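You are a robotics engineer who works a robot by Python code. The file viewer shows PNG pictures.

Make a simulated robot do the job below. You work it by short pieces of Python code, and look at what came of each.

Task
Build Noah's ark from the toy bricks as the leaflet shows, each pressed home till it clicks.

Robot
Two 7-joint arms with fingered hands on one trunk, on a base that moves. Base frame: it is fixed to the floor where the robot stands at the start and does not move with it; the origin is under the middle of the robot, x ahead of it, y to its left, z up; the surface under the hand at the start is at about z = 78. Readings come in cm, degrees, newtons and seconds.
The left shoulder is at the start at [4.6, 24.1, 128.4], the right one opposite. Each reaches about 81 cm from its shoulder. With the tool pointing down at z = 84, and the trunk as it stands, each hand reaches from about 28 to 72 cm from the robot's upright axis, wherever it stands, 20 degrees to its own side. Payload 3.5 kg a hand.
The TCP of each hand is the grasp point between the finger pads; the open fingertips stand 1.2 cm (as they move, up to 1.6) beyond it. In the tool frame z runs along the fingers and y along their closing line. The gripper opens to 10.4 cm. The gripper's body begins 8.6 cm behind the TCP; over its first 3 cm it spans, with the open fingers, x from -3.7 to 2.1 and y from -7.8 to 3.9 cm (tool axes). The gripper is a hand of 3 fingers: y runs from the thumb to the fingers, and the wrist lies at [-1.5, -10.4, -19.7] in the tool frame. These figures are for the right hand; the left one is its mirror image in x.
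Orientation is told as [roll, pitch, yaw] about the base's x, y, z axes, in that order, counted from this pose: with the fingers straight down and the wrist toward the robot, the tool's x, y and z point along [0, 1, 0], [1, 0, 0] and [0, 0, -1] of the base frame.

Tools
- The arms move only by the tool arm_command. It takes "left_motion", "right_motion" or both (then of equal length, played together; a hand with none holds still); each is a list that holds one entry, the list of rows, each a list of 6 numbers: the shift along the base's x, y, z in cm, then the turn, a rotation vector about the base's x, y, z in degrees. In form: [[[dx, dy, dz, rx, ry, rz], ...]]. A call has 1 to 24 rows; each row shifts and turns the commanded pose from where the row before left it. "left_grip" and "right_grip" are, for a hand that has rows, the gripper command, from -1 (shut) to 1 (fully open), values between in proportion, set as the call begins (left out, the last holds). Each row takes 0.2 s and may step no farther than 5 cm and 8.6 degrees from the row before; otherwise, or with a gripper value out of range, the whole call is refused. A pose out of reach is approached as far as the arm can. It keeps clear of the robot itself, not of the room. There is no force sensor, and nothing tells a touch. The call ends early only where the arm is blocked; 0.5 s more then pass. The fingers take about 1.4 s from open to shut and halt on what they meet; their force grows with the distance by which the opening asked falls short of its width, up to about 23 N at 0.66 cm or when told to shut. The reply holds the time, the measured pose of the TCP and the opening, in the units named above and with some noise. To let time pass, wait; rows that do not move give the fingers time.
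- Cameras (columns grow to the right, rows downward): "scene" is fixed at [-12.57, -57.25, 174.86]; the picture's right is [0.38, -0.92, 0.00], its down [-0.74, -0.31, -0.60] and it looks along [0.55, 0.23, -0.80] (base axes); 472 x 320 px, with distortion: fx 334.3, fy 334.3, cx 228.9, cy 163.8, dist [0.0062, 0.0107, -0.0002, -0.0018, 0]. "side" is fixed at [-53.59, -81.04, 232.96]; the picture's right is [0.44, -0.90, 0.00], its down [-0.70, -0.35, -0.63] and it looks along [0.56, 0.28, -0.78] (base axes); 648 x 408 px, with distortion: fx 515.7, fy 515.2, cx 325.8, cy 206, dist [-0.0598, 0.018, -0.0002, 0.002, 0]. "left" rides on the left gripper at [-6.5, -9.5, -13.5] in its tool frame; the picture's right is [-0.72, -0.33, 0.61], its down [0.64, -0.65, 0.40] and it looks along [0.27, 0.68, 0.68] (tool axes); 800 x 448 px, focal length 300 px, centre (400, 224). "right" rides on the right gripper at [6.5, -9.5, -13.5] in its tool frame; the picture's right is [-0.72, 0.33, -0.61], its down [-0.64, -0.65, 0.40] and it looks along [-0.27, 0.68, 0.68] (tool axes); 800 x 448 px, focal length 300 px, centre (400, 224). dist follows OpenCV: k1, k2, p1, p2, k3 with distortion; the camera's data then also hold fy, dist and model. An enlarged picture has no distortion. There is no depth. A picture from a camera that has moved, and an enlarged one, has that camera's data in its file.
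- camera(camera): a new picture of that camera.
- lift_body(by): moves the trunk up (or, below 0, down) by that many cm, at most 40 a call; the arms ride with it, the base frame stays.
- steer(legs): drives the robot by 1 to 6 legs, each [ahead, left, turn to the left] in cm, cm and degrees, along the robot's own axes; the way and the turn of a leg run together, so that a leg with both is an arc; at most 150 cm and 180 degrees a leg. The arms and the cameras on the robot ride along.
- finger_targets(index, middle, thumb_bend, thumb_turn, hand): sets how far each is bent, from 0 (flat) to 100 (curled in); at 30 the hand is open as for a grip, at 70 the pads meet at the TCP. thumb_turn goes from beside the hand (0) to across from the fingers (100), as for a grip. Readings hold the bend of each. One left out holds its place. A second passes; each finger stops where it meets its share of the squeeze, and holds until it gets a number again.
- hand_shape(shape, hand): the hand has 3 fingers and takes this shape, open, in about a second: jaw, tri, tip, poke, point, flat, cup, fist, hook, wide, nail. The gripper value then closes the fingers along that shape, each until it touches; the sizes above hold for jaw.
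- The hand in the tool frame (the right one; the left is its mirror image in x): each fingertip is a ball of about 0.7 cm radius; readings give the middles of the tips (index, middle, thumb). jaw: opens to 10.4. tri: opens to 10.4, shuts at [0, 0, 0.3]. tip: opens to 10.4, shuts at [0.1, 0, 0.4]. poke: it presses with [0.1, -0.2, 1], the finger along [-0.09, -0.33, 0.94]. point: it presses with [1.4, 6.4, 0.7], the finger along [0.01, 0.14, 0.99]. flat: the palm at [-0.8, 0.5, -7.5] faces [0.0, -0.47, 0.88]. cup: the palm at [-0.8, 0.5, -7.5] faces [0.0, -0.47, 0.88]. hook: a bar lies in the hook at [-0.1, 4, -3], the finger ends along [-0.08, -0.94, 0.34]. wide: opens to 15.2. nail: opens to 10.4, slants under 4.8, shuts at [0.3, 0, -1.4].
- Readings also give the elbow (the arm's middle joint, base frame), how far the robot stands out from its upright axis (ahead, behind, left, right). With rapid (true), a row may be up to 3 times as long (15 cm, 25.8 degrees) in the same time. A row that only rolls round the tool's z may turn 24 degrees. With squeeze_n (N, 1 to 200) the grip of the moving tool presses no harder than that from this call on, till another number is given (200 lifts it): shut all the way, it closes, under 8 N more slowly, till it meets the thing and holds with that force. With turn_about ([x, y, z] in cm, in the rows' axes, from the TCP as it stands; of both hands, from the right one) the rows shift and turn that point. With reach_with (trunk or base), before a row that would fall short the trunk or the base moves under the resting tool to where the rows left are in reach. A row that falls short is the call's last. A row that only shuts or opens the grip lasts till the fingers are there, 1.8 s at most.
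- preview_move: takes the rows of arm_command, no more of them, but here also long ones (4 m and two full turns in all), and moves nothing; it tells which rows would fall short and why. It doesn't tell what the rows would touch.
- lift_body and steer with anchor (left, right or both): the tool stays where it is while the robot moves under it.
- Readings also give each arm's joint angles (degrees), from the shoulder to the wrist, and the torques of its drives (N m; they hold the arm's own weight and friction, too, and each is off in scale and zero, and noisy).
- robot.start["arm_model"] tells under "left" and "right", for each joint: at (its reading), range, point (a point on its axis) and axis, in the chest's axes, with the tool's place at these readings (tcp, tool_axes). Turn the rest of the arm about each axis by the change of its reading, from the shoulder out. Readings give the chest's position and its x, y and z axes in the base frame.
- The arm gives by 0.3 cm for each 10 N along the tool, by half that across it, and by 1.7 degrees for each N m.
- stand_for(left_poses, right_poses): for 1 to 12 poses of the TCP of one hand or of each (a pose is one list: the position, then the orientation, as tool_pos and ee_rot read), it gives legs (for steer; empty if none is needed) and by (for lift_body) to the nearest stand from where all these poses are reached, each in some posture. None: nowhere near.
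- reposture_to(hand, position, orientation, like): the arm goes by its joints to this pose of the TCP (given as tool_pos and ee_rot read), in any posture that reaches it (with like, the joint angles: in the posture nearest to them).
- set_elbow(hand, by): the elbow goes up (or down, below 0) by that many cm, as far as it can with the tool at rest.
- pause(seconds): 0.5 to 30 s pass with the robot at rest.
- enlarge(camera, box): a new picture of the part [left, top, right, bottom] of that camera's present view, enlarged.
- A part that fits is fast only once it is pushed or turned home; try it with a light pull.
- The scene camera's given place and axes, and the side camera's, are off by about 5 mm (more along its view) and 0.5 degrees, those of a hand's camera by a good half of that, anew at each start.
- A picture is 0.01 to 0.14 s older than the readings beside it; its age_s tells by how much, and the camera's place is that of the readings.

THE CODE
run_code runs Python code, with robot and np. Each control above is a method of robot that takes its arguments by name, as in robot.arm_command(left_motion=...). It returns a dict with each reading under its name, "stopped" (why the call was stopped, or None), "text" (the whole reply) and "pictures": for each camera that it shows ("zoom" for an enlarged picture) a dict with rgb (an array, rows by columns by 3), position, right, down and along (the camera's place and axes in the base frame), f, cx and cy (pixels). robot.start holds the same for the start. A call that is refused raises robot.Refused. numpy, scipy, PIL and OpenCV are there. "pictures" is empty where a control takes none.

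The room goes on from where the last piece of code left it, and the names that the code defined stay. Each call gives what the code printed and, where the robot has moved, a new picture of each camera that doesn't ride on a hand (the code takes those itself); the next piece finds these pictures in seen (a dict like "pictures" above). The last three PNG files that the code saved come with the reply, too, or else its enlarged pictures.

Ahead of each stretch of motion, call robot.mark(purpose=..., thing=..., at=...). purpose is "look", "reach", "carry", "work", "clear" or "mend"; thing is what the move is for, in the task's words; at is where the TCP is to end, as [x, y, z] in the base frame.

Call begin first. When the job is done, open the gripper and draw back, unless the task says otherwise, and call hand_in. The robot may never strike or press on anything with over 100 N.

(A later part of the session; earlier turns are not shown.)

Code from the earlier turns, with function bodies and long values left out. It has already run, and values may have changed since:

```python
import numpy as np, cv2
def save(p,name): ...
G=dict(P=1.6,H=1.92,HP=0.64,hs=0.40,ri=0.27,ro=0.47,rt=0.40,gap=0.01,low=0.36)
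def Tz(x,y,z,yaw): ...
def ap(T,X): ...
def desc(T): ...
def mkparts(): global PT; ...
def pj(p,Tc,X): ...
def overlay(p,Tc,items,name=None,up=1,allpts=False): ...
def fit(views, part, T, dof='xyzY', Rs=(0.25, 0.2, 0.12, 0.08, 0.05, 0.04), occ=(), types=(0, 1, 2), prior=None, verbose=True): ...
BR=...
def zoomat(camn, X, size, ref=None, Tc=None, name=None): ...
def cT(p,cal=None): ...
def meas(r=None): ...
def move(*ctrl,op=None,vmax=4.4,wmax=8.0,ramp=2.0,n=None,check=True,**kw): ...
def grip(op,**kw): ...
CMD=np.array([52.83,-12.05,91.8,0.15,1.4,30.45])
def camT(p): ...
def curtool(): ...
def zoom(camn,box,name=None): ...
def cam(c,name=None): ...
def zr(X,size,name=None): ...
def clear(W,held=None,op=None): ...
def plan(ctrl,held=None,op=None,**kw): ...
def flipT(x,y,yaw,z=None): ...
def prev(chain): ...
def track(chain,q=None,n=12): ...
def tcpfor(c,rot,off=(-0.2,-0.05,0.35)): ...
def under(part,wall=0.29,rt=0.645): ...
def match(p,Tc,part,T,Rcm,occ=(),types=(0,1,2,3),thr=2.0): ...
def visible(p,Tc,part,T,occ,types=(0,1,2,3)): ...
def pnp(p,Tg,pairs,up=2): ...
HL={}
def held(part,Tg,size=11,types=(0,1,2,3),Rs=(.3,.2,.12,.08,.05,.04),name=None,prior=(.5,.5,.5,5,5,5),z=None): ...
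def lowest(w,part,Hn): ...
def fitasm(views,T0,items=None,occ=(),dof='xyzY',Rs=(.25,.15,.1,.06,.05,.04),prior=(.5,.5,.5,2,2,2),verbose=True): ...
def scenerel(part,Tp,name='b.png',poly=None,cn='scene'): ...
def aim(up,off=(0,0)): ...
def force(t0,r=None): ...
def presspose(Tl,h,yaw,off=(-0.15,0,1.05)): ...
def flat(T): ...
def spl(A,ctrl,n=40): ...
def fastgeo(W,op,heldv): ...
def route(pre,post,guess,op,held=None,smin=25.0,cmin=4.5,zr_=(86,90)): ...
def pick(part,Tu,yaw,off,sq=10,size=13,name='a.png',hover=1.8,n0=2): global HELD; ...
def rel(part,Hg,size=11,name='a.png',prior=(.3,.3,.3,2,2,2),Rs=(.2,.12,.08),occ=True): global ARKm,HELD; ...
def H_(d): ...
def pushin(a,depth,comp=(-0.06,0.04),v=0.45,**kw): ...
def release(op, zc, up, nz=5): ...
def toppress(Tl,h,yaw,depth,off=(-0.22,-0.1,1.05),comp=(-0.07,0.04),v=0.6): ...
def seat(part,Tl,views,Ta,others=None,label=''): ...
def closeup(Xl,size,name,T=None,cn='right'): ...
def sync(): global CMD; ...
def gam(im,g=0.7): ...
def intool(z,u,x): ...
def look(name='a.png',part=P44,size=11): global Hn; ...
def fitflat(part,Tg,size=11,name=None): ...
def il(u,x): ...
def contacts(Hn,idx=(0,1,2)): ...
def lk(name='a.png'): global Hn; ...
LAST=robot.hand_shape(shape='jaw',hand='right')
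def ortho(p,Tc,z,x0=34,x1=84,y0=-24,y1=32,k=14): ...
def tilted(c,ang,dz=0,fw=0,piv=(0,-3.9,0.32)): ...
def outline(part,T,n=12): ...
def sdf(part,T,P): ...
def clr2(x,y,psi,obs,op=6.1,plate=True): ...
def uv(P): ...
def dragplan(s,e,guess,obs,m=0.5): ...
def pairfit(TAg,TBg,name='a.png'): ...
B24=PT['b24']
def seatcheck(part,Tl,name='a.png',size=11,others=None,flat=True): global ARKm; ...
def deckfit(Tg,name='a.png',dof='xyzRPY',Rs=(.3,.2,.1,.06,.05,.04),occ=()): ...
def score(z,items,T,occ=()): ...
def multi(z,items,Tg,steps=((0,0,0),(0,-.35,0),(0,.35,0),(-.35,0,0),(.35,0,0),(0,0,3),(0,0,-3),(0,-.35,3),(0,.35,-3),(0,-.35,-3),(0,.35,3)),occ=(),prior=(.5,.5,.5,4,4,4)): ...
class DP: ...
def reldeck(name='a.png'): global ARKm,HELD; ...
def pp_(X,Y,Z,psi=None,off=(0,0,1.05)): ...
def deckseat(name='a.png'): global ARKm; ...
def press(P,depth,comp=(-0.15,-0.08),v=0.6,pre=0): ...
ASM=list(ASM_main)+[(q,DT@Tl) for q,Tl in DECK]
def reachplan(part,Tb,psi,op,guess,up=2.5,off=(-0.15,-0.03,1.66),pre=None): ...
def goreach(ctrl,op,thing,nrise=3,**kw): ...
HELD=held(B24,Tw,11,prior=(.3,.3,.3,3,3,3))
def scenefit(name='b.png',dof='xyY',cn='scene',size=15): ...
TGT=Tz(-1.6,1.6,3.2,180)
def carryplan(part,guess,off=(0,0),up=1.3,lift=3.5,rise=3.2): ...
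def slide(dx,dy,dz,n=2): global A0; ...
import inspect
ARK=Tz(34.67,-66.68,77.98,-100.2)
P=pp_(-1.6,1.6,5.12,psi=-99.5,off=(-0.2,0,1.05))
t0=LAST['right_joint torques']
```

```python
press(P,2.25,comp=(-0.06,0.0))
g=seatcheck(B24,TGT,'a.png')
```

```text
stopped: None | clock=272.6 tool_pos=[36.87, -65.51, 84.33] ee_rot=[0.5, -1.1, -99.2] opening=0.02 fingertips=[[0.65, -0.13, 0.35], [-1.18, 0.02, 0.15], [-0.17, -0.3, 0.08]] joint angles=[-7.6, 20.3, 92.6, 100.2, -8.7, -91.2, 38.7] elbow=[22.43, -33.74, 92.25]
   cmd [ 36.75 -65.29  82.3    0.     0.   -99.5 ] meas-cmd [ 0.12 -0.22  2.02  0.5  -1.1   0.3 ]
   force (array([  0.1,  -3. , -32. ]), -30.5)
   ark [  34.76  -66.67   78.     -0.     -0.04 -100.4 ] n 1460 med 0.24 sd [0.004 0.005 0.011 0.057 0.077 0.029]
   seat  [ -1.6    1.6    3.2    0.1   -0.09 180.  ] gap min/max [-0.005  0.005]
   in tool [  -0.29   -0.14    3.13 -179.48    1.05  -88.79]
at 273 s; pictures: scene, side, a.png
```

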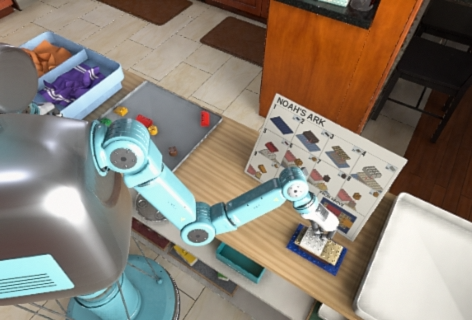

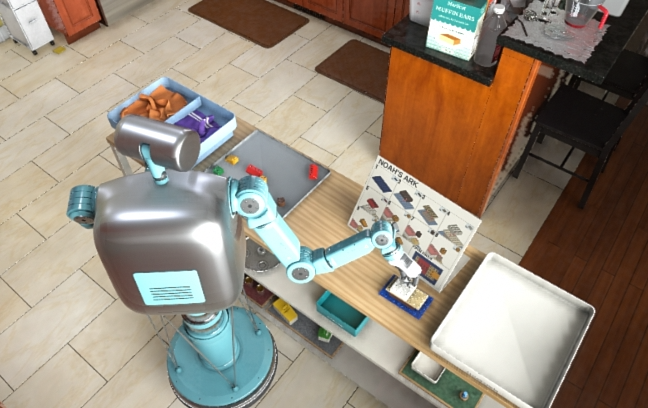

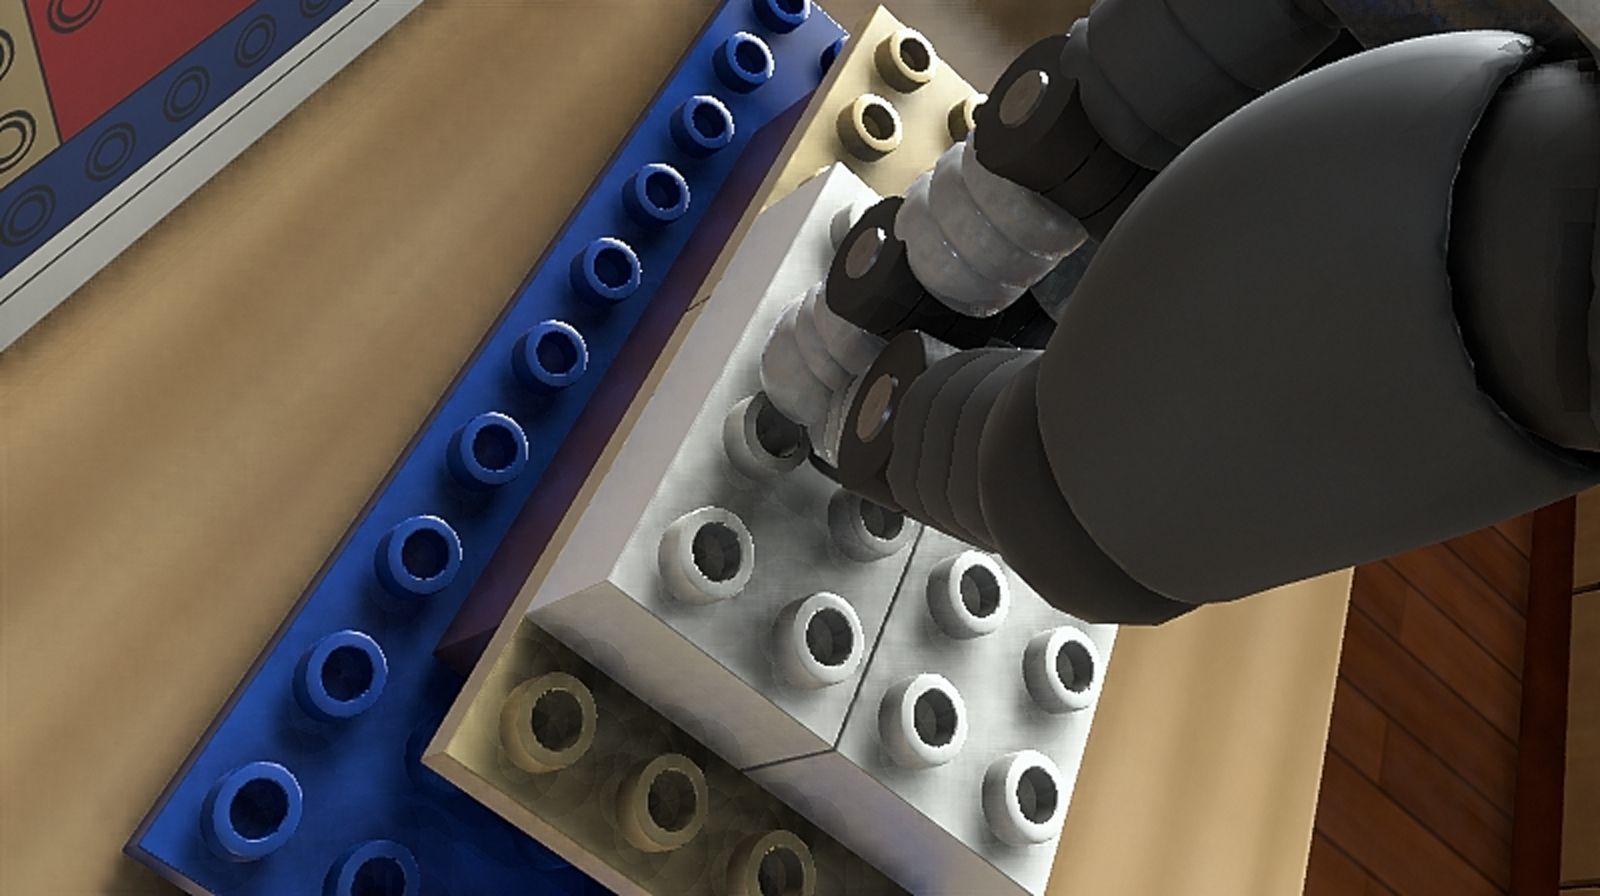

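```python
ASM.append((B24,TGT.copy()))
ARK=Tz(34.72,-66.65,77.98,-100.4)
print(G)
print({k:(desc(v[1]) if isinstance(v,tuple) else desc(v)) for k,v in BR.items()})
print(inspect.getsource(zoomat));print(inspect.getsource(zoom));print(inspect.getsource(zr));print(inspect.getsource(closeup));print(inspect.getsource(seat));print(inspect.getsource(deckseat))
S42=PT['s42'];print(S42.V.min(0),S42.V.max(0));print(np.round(S42.V[:16],2))
```

```text
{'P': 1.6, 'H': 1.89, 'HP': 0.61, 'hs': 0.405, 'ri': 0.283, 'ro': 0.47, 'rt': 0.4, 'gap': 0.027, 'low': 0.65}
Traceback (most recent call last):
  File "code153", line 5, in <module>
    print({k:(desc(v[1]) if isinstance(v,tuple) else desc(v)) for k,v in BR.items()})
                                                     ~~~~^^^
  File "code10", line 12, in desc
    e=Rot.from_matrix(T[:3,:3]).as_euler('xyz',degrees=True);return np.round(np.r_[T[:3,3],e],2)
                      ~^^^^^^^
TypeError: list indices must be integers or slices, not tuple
at 273 s; pictures: none, as the robot has not moved
```

```python
print(BR)
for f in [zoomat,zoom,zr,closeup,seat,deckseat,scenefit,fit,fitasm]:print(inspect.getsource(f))
S42=PT['s42'];print(S42.V.min(0),S42.V.max(0));print(np.round(S42.V[:16],2))
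```

```text
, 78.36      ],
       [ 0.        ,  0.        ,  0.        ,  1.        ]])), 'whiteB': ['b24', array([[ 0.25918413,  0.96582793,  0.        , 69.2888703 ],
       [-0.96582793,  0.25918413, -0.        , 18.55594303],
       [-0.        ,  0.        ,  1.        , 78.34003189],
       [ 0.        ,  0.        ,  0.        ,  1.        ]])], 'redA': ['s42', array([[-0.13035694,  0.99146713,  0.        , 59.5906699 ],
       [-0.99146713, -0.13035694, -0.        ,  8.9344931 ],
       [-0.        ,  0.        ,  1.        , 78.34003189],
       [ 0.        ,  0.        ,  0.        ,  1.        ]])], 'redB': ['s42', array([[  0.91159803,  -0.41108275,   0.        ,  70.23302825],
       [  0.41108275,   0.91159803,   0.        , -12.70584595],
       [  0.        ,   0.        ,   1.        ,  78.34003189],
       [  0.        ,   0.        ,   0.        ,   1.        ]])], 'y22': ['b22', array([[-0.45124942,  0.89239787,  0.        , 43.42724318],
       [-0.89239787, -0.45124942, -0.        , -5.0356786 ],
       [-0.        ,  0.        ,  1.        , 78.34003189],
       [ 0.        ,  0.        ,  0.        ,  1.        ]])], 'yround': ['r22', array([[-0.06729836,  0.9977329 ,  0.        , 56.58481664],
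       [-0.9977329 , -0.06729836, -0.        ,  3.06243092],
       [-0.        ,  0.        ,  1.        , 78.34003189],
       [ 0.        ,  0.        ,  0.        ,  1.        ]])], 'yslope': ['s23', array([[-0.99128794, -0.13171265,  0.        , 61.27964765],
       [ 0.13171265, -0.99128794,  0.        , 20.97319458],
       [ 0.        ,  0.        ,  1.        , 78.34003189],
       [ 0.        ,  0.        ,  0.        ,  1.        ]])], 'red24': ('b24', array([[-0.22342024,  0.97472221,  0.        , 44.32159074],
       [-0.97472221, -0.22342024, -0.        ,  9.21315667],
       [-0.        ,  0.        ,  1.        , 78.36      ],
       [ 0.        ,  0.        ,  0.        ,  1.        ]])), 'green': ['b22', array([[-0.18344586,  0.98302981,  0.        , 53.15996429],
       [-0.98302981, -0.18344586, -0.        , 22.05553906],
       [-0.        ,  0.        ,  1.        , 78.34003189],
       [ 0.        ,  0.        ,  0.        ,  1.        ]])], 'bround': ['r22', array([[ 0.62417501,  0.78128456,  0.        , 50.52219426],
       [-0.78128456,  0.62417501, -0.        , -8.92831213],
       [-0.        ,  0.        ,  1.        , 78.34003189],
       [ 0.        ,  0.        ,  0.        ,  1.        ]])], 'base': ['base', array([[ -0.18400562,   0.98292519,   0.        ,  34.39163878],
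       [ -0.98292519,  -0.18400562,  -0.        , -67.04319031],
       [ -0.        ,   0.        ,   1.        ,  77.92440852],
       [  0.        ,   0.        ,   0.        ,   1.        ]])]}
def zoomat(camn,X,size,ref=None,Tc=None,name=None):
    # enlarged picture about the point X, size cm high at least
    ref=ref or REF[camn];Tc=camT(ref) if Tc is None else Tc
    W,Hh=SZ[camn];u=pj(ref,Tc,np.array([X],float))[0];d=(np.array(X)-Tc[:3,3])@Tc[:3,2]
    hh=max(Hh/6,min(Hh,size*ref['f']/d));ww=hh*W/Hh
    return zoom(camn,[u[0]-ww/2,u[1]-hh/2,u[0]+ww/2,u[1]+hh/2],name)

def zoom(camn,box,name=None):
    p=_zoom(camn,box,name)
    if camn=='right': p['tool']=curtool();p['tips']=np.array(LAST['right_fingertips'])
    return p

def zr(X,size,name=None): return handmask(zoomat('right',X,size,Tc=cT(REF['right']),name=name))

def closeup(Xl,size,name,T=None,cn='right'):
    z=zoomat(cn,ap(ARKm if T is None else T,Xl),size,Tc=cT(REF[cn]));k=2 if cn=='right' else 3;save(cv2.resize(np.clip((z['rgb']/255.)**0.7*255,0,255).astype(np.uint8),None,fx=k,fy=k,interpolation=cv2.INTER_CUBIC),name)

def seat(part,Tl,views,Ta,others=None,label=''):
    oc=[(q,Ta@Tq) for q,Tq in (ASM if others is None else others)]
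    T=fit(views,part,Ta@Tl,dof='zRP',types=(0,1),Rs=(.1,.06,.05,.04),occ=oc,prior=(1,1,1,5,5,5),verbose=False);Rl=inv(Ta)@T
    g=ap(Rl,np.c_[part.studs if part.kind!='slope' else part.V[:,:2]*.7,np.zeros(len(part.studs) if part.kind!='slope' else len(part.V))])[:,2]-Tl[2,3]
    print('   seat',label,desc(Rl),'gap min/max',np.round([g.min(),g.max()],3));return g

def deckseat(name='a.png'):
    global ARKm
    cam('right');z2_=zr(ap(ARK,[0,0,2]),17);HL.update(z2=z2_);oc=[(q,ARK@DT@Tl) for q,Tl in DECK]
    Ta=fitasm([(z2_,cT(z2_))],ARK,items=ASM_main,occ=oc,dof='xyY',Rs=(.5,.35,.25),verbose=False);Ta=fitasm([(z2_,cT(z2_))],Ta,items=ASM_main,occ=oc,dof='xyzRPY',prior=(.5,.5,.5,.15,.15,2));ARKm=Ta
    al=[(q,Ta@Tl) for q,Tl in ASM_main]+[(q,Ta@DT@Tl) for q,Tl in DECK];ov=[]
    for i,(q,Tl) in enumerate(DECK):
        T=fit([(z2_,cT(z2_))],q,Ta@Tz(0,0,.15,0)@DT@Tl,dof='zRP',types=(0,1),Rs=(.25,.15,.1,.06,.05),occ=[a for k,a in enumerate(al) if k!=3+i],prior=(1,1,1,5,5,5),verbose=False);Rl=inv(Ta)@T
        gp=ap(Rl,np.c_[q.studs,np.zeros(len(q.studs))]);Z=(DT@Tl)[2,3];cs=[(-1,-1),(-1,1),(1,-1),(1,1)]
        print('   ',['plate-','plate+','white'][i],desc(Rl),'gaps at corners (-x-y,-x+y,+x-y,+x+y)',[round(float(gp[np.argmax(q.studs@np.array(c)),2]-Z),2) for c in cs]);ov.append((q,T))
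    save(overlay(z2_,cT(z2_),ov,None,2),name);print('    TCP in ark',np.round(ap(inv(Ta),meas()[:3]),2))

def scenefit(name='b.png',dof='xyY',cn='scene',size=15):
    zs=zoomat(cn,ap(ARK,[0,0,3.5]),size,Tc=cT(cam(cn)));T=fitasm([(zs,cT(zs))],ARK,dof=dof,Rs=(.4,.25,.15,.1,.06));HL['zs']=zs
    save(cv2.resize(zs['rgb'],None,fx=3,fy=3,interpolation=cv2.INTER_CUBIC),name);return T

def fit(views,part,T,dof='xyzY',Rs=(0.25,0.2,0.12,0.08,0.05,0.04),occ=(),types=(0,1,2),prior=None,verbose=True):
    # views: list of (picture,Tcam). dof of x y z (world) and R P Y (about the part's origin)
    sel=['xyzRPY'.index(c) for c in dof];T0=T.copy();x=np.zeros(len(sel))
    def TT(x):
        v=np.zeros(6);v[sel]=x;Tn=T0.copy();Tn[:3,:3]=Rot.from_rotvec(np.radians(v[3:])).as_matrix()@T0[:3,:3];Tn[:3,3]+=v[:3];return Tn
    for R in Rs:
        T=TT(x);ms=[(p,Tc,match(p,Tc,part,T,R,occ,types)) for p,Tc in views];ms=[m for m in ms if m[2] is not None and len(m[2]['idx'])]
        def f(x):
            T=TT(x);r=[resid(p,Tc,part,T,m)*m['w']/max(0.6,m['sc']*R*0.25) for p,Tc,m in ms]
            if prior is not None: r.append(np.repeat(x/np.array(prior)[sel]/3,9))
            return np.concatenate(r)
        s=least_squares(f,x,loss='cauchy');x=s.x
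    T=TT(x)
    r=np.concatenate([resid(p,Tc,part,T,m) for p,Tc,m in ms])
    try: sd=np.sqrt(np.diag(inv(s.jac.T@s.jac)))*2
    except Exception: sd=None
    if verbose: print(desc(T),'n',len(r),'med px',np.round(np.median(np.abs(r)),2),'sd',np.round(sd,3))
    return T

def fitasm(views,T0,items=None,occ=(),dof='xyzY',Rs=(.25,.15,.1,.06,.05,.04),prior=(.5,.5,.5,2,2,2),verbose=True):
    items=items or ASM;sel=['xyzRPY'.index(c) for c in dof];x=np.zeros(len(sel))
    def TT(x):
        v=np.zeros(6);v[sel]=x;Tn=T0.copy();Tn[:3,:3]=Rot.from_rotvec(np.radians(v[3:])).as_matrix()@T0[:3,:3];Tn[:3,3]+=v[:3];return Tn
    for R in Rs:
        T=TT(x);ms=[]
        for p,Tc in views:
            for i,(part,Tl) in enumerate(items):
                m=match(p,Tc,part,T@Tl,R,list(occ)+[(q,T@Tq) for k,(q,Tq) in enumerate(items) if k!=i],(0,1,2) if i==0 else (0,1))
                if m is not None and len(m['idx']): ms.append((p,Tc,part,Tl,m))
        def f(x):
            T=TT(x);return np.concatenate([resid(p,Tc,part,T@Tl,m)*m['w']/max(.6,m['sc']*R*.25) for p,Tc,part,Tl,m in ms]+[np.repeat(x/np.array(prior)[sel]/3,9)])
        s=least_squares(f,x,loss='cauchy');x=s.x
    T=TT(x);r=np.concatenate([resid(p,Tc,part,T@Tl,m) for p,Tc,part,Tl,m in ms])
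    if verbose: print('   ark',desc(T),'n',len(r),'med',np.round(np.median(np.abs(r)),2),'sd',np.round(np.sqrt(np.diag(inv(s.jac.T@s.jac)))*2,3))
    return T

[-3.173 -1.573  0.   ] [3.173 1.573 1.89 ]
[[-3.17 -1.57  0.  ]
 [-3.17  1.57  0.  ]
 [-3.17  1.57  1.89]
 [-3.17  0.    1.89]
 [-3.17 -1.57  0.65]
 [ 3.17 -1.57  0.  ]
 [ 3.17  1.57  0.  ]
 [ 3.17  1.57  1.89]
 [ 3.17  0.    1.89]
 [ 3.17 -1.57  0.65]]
at 273 s; pictures: none, as the robot has not moved
```

```python
for cn in ['scene','side']:
    ref=cam(cn)
    z=zoomat(cn,[58,3,79],42,Tc=cT(ref))
    k=3 if cn=='scene' else 2
    im=overlay(z,cT(z),[(PT[BR[n][0]],BR[n][1]) for n in ['redA','redB','y22','bround','yround','yslope','red24','green']],None,k)
    save(im,'a.png' if cn=='scene' else 'b.png')
ctrl,g,ok=reachplan(S42,BR['redB'][1],24.3,8.0,[[40,-50,88,-60],[48,-34,87.5,-20],[60,-20,87,12]],up=2.5,off=(-0.3,-0.03,1.45))
print(g)
```

```text
[[42.4, -48.4, 88.0, -47.7], [44.8, -38.7, 87.6, -10.3], [50.6, -26.4, 87.1, 14.5]]
rows 24 swd min/max 25.0 43.4 at [ 47.9 -32.7  87.3   0.    0.    0.9] leaflet 4.2 at [ 47.9 -32.7  87.3   0.    0.    0.9]
every row is in reach
[[36.7, -65.3, 82.3, -99.5], [36.7, -65.3, 83.4, -99.5], [36.9, -64.9, 86.5, -98.4], [37.7, -62.4, 87.3, -90.8], [38.5, -59.9, 87.5, -83.1], [39.3, -57.5, 87.6, -75.5], [40.1, -55.0, 87.7, -67.8], [40.9, -52.7, 87.7, -60.2], [41.6, -50.3, 87.8, -52.6], [42.3, -48.1, 87.8, -44.9], [42.9, -45.9, 87.8, -37.3], [43.6, -43.7, 87.8, -29.7], [44.3, -41.4, 87.7, -22.0], [45.1, -38.9, 87.6, -14.4], [46.2, -36.1, 87.5, -6.7], [47.9, -32.7, 87.3, 0.9], [50.2, -29.2, 87.1, 7.3], [52.9, -26.1, 86.8, 12.0], [55.9, -23.2, 86.4, 15.4], [59.2, -20.5, 86.0, 18.1], [62.5, -18.0, 85.5, 20.3], [65.8, -15.5, 84.9, 22.1], [69.0, -13.2, 83.6, 23.7], [70.1, -12.4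, 80.9, 24.3], [70.1, -12.4, 79.8, 24.3]]
[ 70.13691604 -12.42007954  79.83         0.           0.          24.3       ]
at 273 s; pictures: scene, side, a.png, b.png
```

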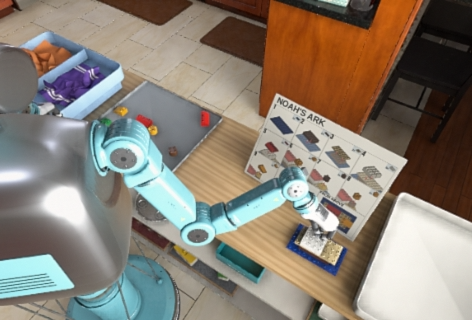

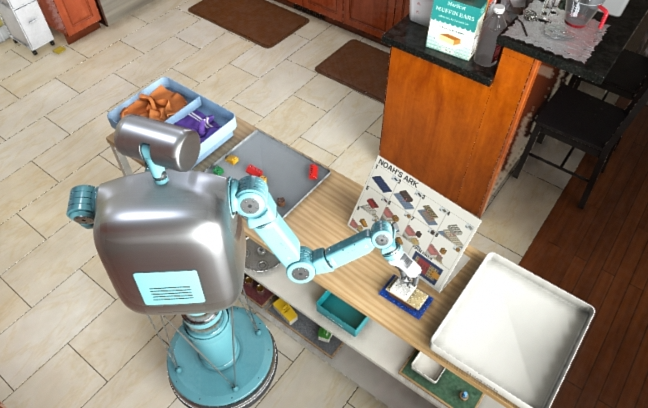

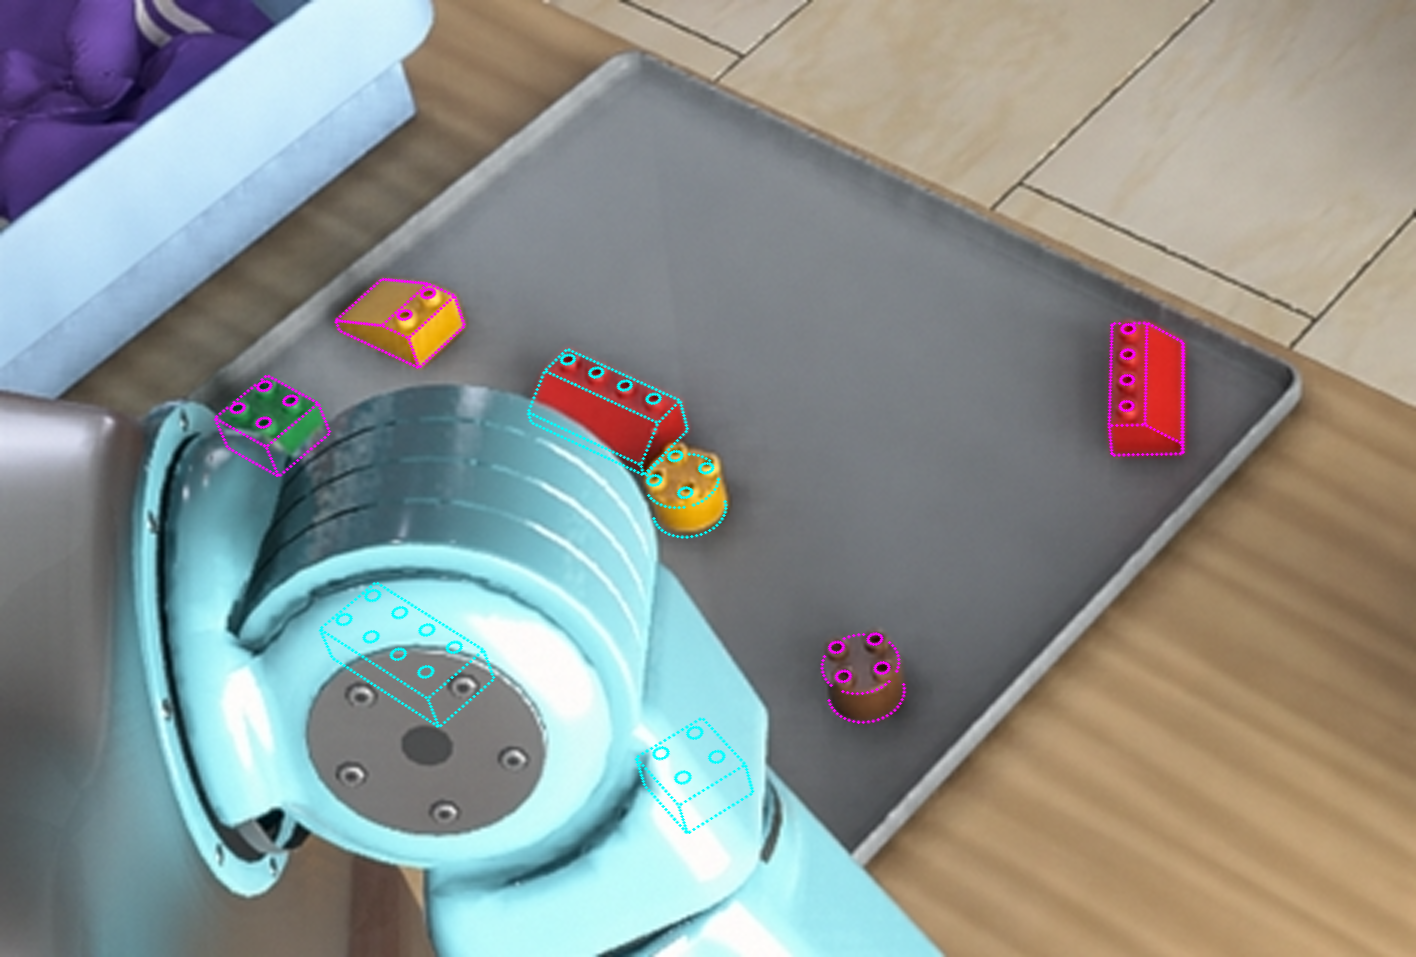

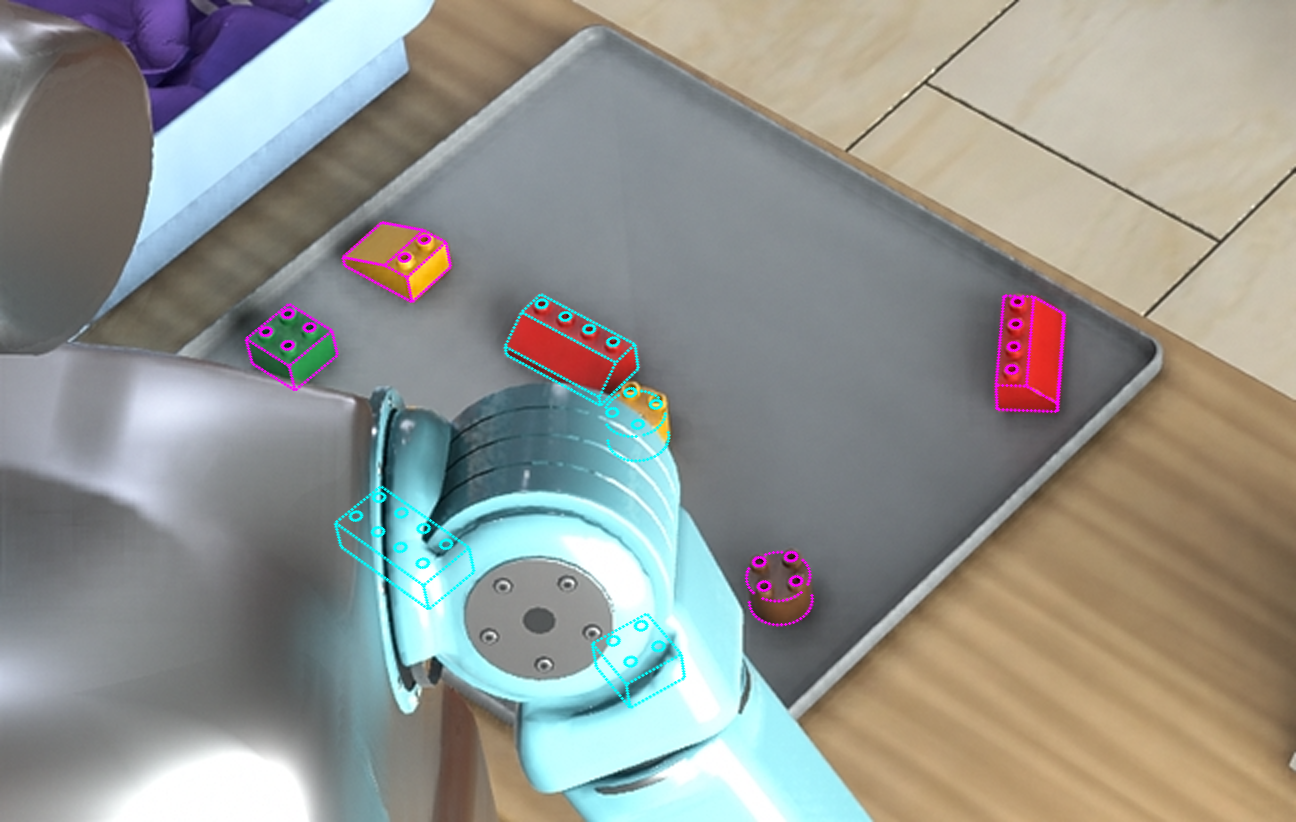

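```python
ctrl2=ctrl[:-3]+[g+[0,0,5,0,0,0],g+[0,0,3,0,0,0],g+[0,0,1.7,0,0,0]]
goreach(ctrl2,7.7,'first red roof slope')
Tb,Hn=fitflat(S42,BR['redB'][1],size=13,name='a.png')
```

```text
stopped: None | clock=273.8 tool_pos=[36.63, -65.16, 87.17] ee_rot=[0.0, 0.1, -99.5] opening=0.02 fingertips=[[0.65, -0.13, 0.35], [-1.2, 0.19, 0.36], [-0.33, -0.25, 0.19]] joint angles=[-8.2, 22.8, 94.2, 103.4, -7.8, -97.8, 36.8] elbow=[22.92, -34.99, 92.67]
   cmd [ 36.75 -65.29  86.83   0.     0.   -99.5 ] meas-cmd [-0.12  0.13  0.34  0.    0.1   0.  ]
stopped: None | clock=278.8 tool_pos=[70.17, -12.48, 81.46] ee_rot=[0.3, 0.0, 23.9] opening=7.64 fingertips=[[0.57, 4.57, 0.44], [-1.07, 4.53, 0.45], [0.0, -4.76, 0.3]] joint angles=[18.7, 27.0, 12.8, 97.8, 26.9, -76.1, -1.9] elbow=[36.21, -26.95, 92.21]
   cmd [ 70.14 -12.42  81.53   0.     0.    24.3 ] meas-cmd [ 0.03 -0.06 -0.07  0.3   0.   -0.4 ]
[ 70.3  -12.64  78.53  -0.1   -0.19  24.12] n 225 med px 0.24 sd [0.03  0.007 0.035 0.243 0.244 0.135]
   in tool [ -0.21   0.06   2.93 179.6    0.19  89.78]
at 279 s; pictures: scene, side, a.png
```

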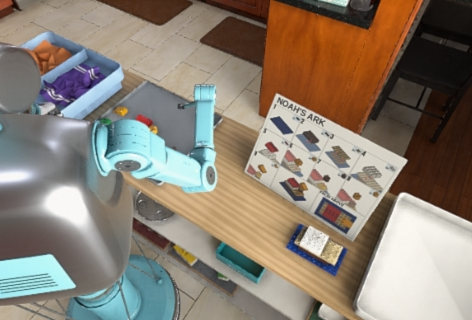

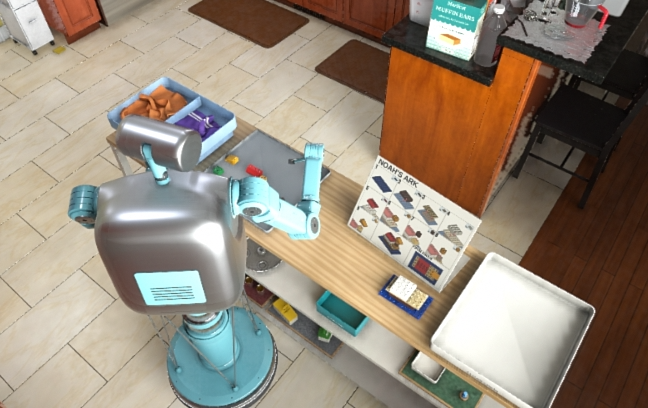

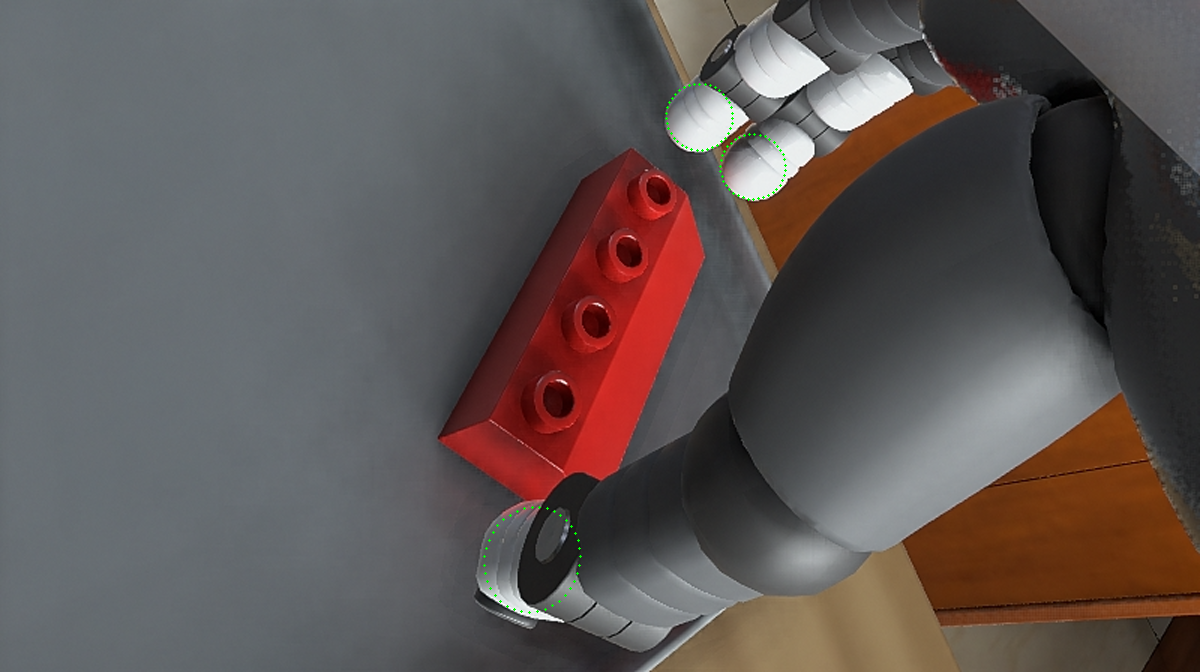

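```python
z=HL['z'];Tc=cT(z)
def bp(z,u,v,zz):
    d=Tc[:3,:3]@np.array([(u-z['cx'])/z['f'],(v-z['cy'])/z['f'],1]);return Tc[:3,3]+d*(zz-Tc[2,3])/d[2]
for zz in (79.0,79.5,80):
    print(zz,np.round(bp(z,660/1.5,30/1.5,zz),1),np.round(bp(z,770/1.5,275/1.5,zz),1))
print(np.round(ap(curtool(),LAST['right_fingertips']),2))
closeup([0,0,0],7,'a.png',T=Tb@Tz(4.5,0,1,0))
```

```text
79.0 [76.8 -7.7 79. ] [ 75.5 -14.1  79. ]
79.5 [76.2 -7.8 79.5] [ 75.  -14.   79.5]
80 [75.6 -7.9 80. ] [ 74.5 -13.9  80. ]
[[ 74.12 -10.11  81.02]
 [ 74.74 -11.62  81.  ]
 [ 65.82 -14.41  81.16]]
at 279 s; pictures: a.png
```

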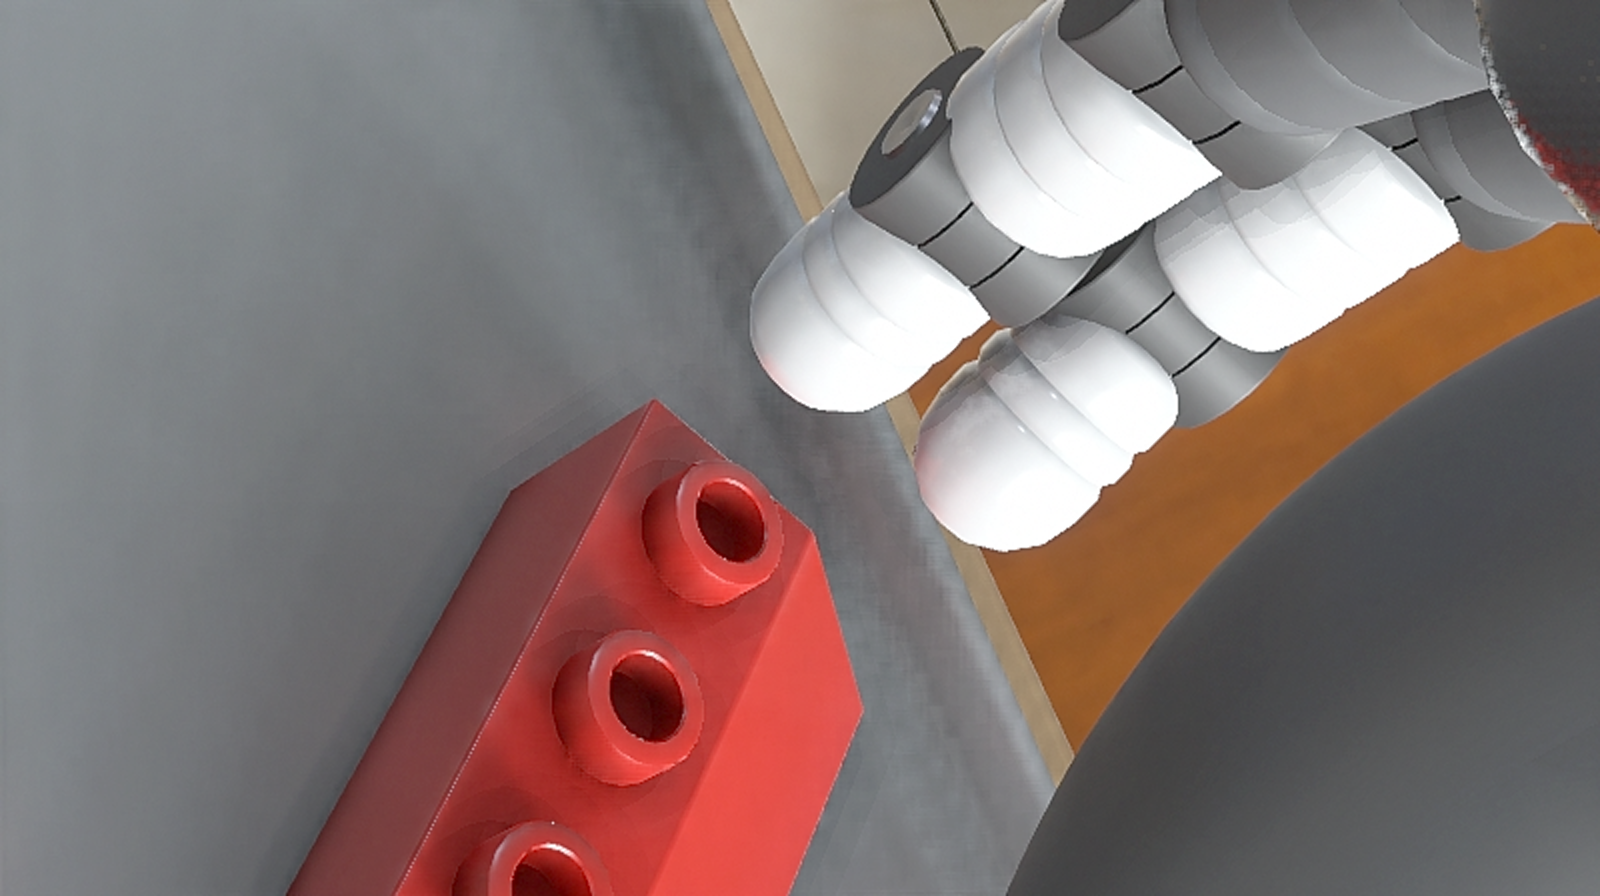

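```python
zs=zoomat('scene',[77,0,79],22,Tc=cT(cam('scene')))
im=cv2.resize(zs['rgb'],None,fx=3,fy=3,interpolation=cv2.INTER_CUBIC)
cols={79.0:(255,0,0),79.5:(0,255,0),80:(0,0,255),80.5:(255,255,0)}
for zz,c in cols.items():
    a=bp(z,660/1.5,30/1.5,zz);b=bp(z,770/1.5,275/1.5,zz)
    pts=np.array([a+(a-b)*t for t in np.linspace(-1.5,3,16)])
    for u in pj(zs,cT(zs),pts): cv2.circle(im,(int(u[0]*3),int(u[1]*3)),2,c,-1)
save(im,'a.png')
```

```text
at 279 s; pictures: a.png
```

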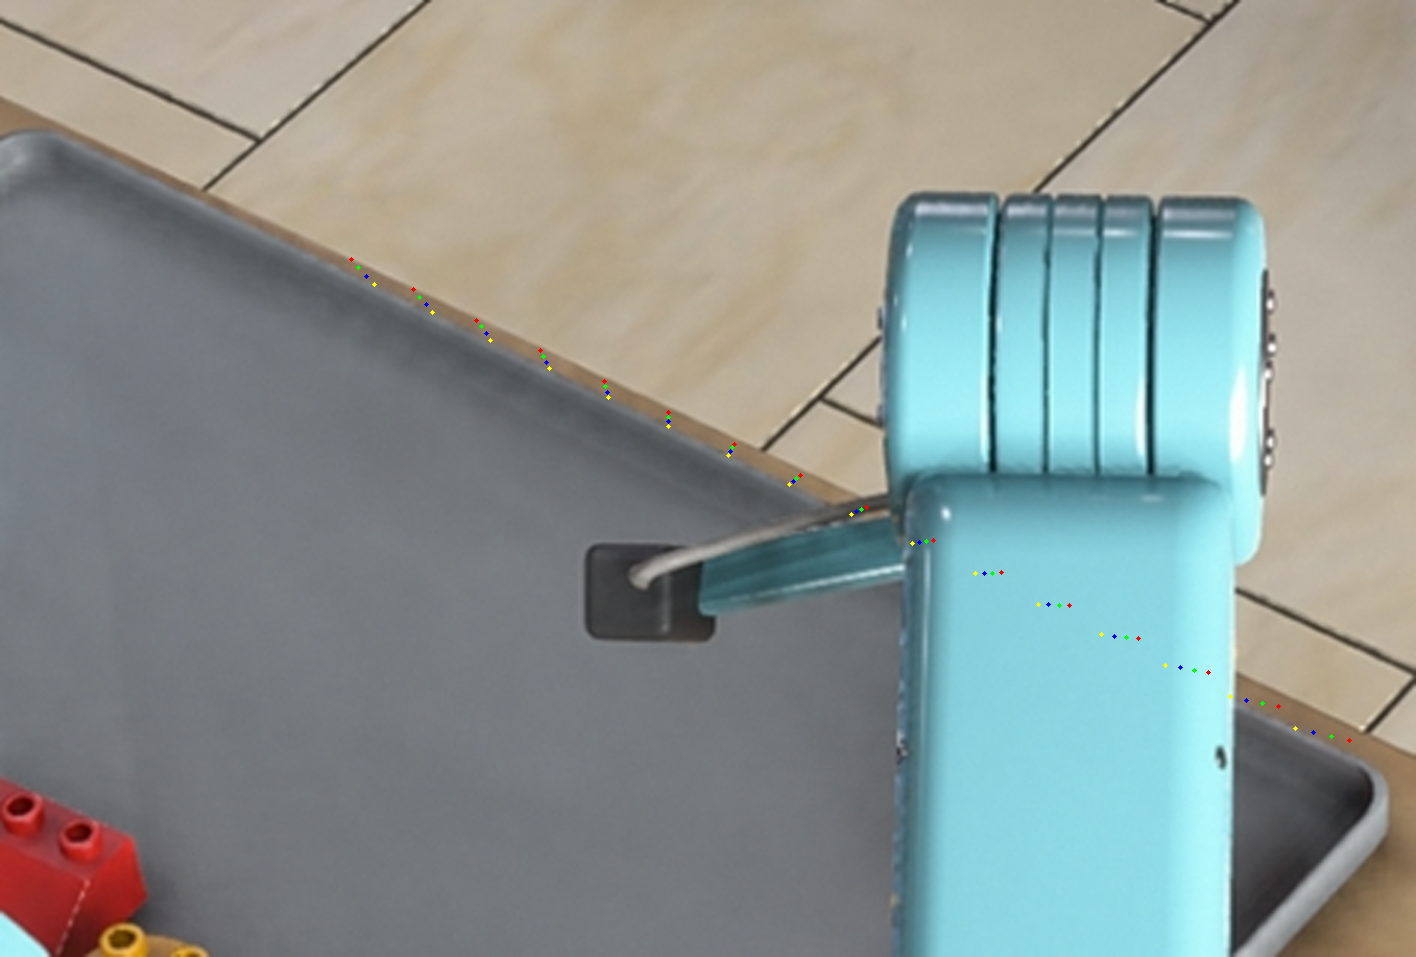

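```python
zf=cam('right');save(cv2.resize(zf['rgb'],None,fx=2,fy=2,interpolation=cv2.INTER_CUBIC),'a.png')
zs=zoomat('scene',[60,-16,79],22,Tc=cT(cam('scene')));save(cv2.resize(zs['rgb'],None,fx=3,fy=3,interpolation=cv2.INTER_CUBIC),'b.png')
zl=cam('left');save(cv2.resize(zl['rgb'],None,fx=2,fy=2,interpolation=cv2.INTER_CUBIC),'c.png')
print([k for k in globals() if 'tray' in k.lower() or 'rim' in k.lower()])
```

```text
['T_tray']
at 279 s; pictures: a.png, b.png, c.png
```

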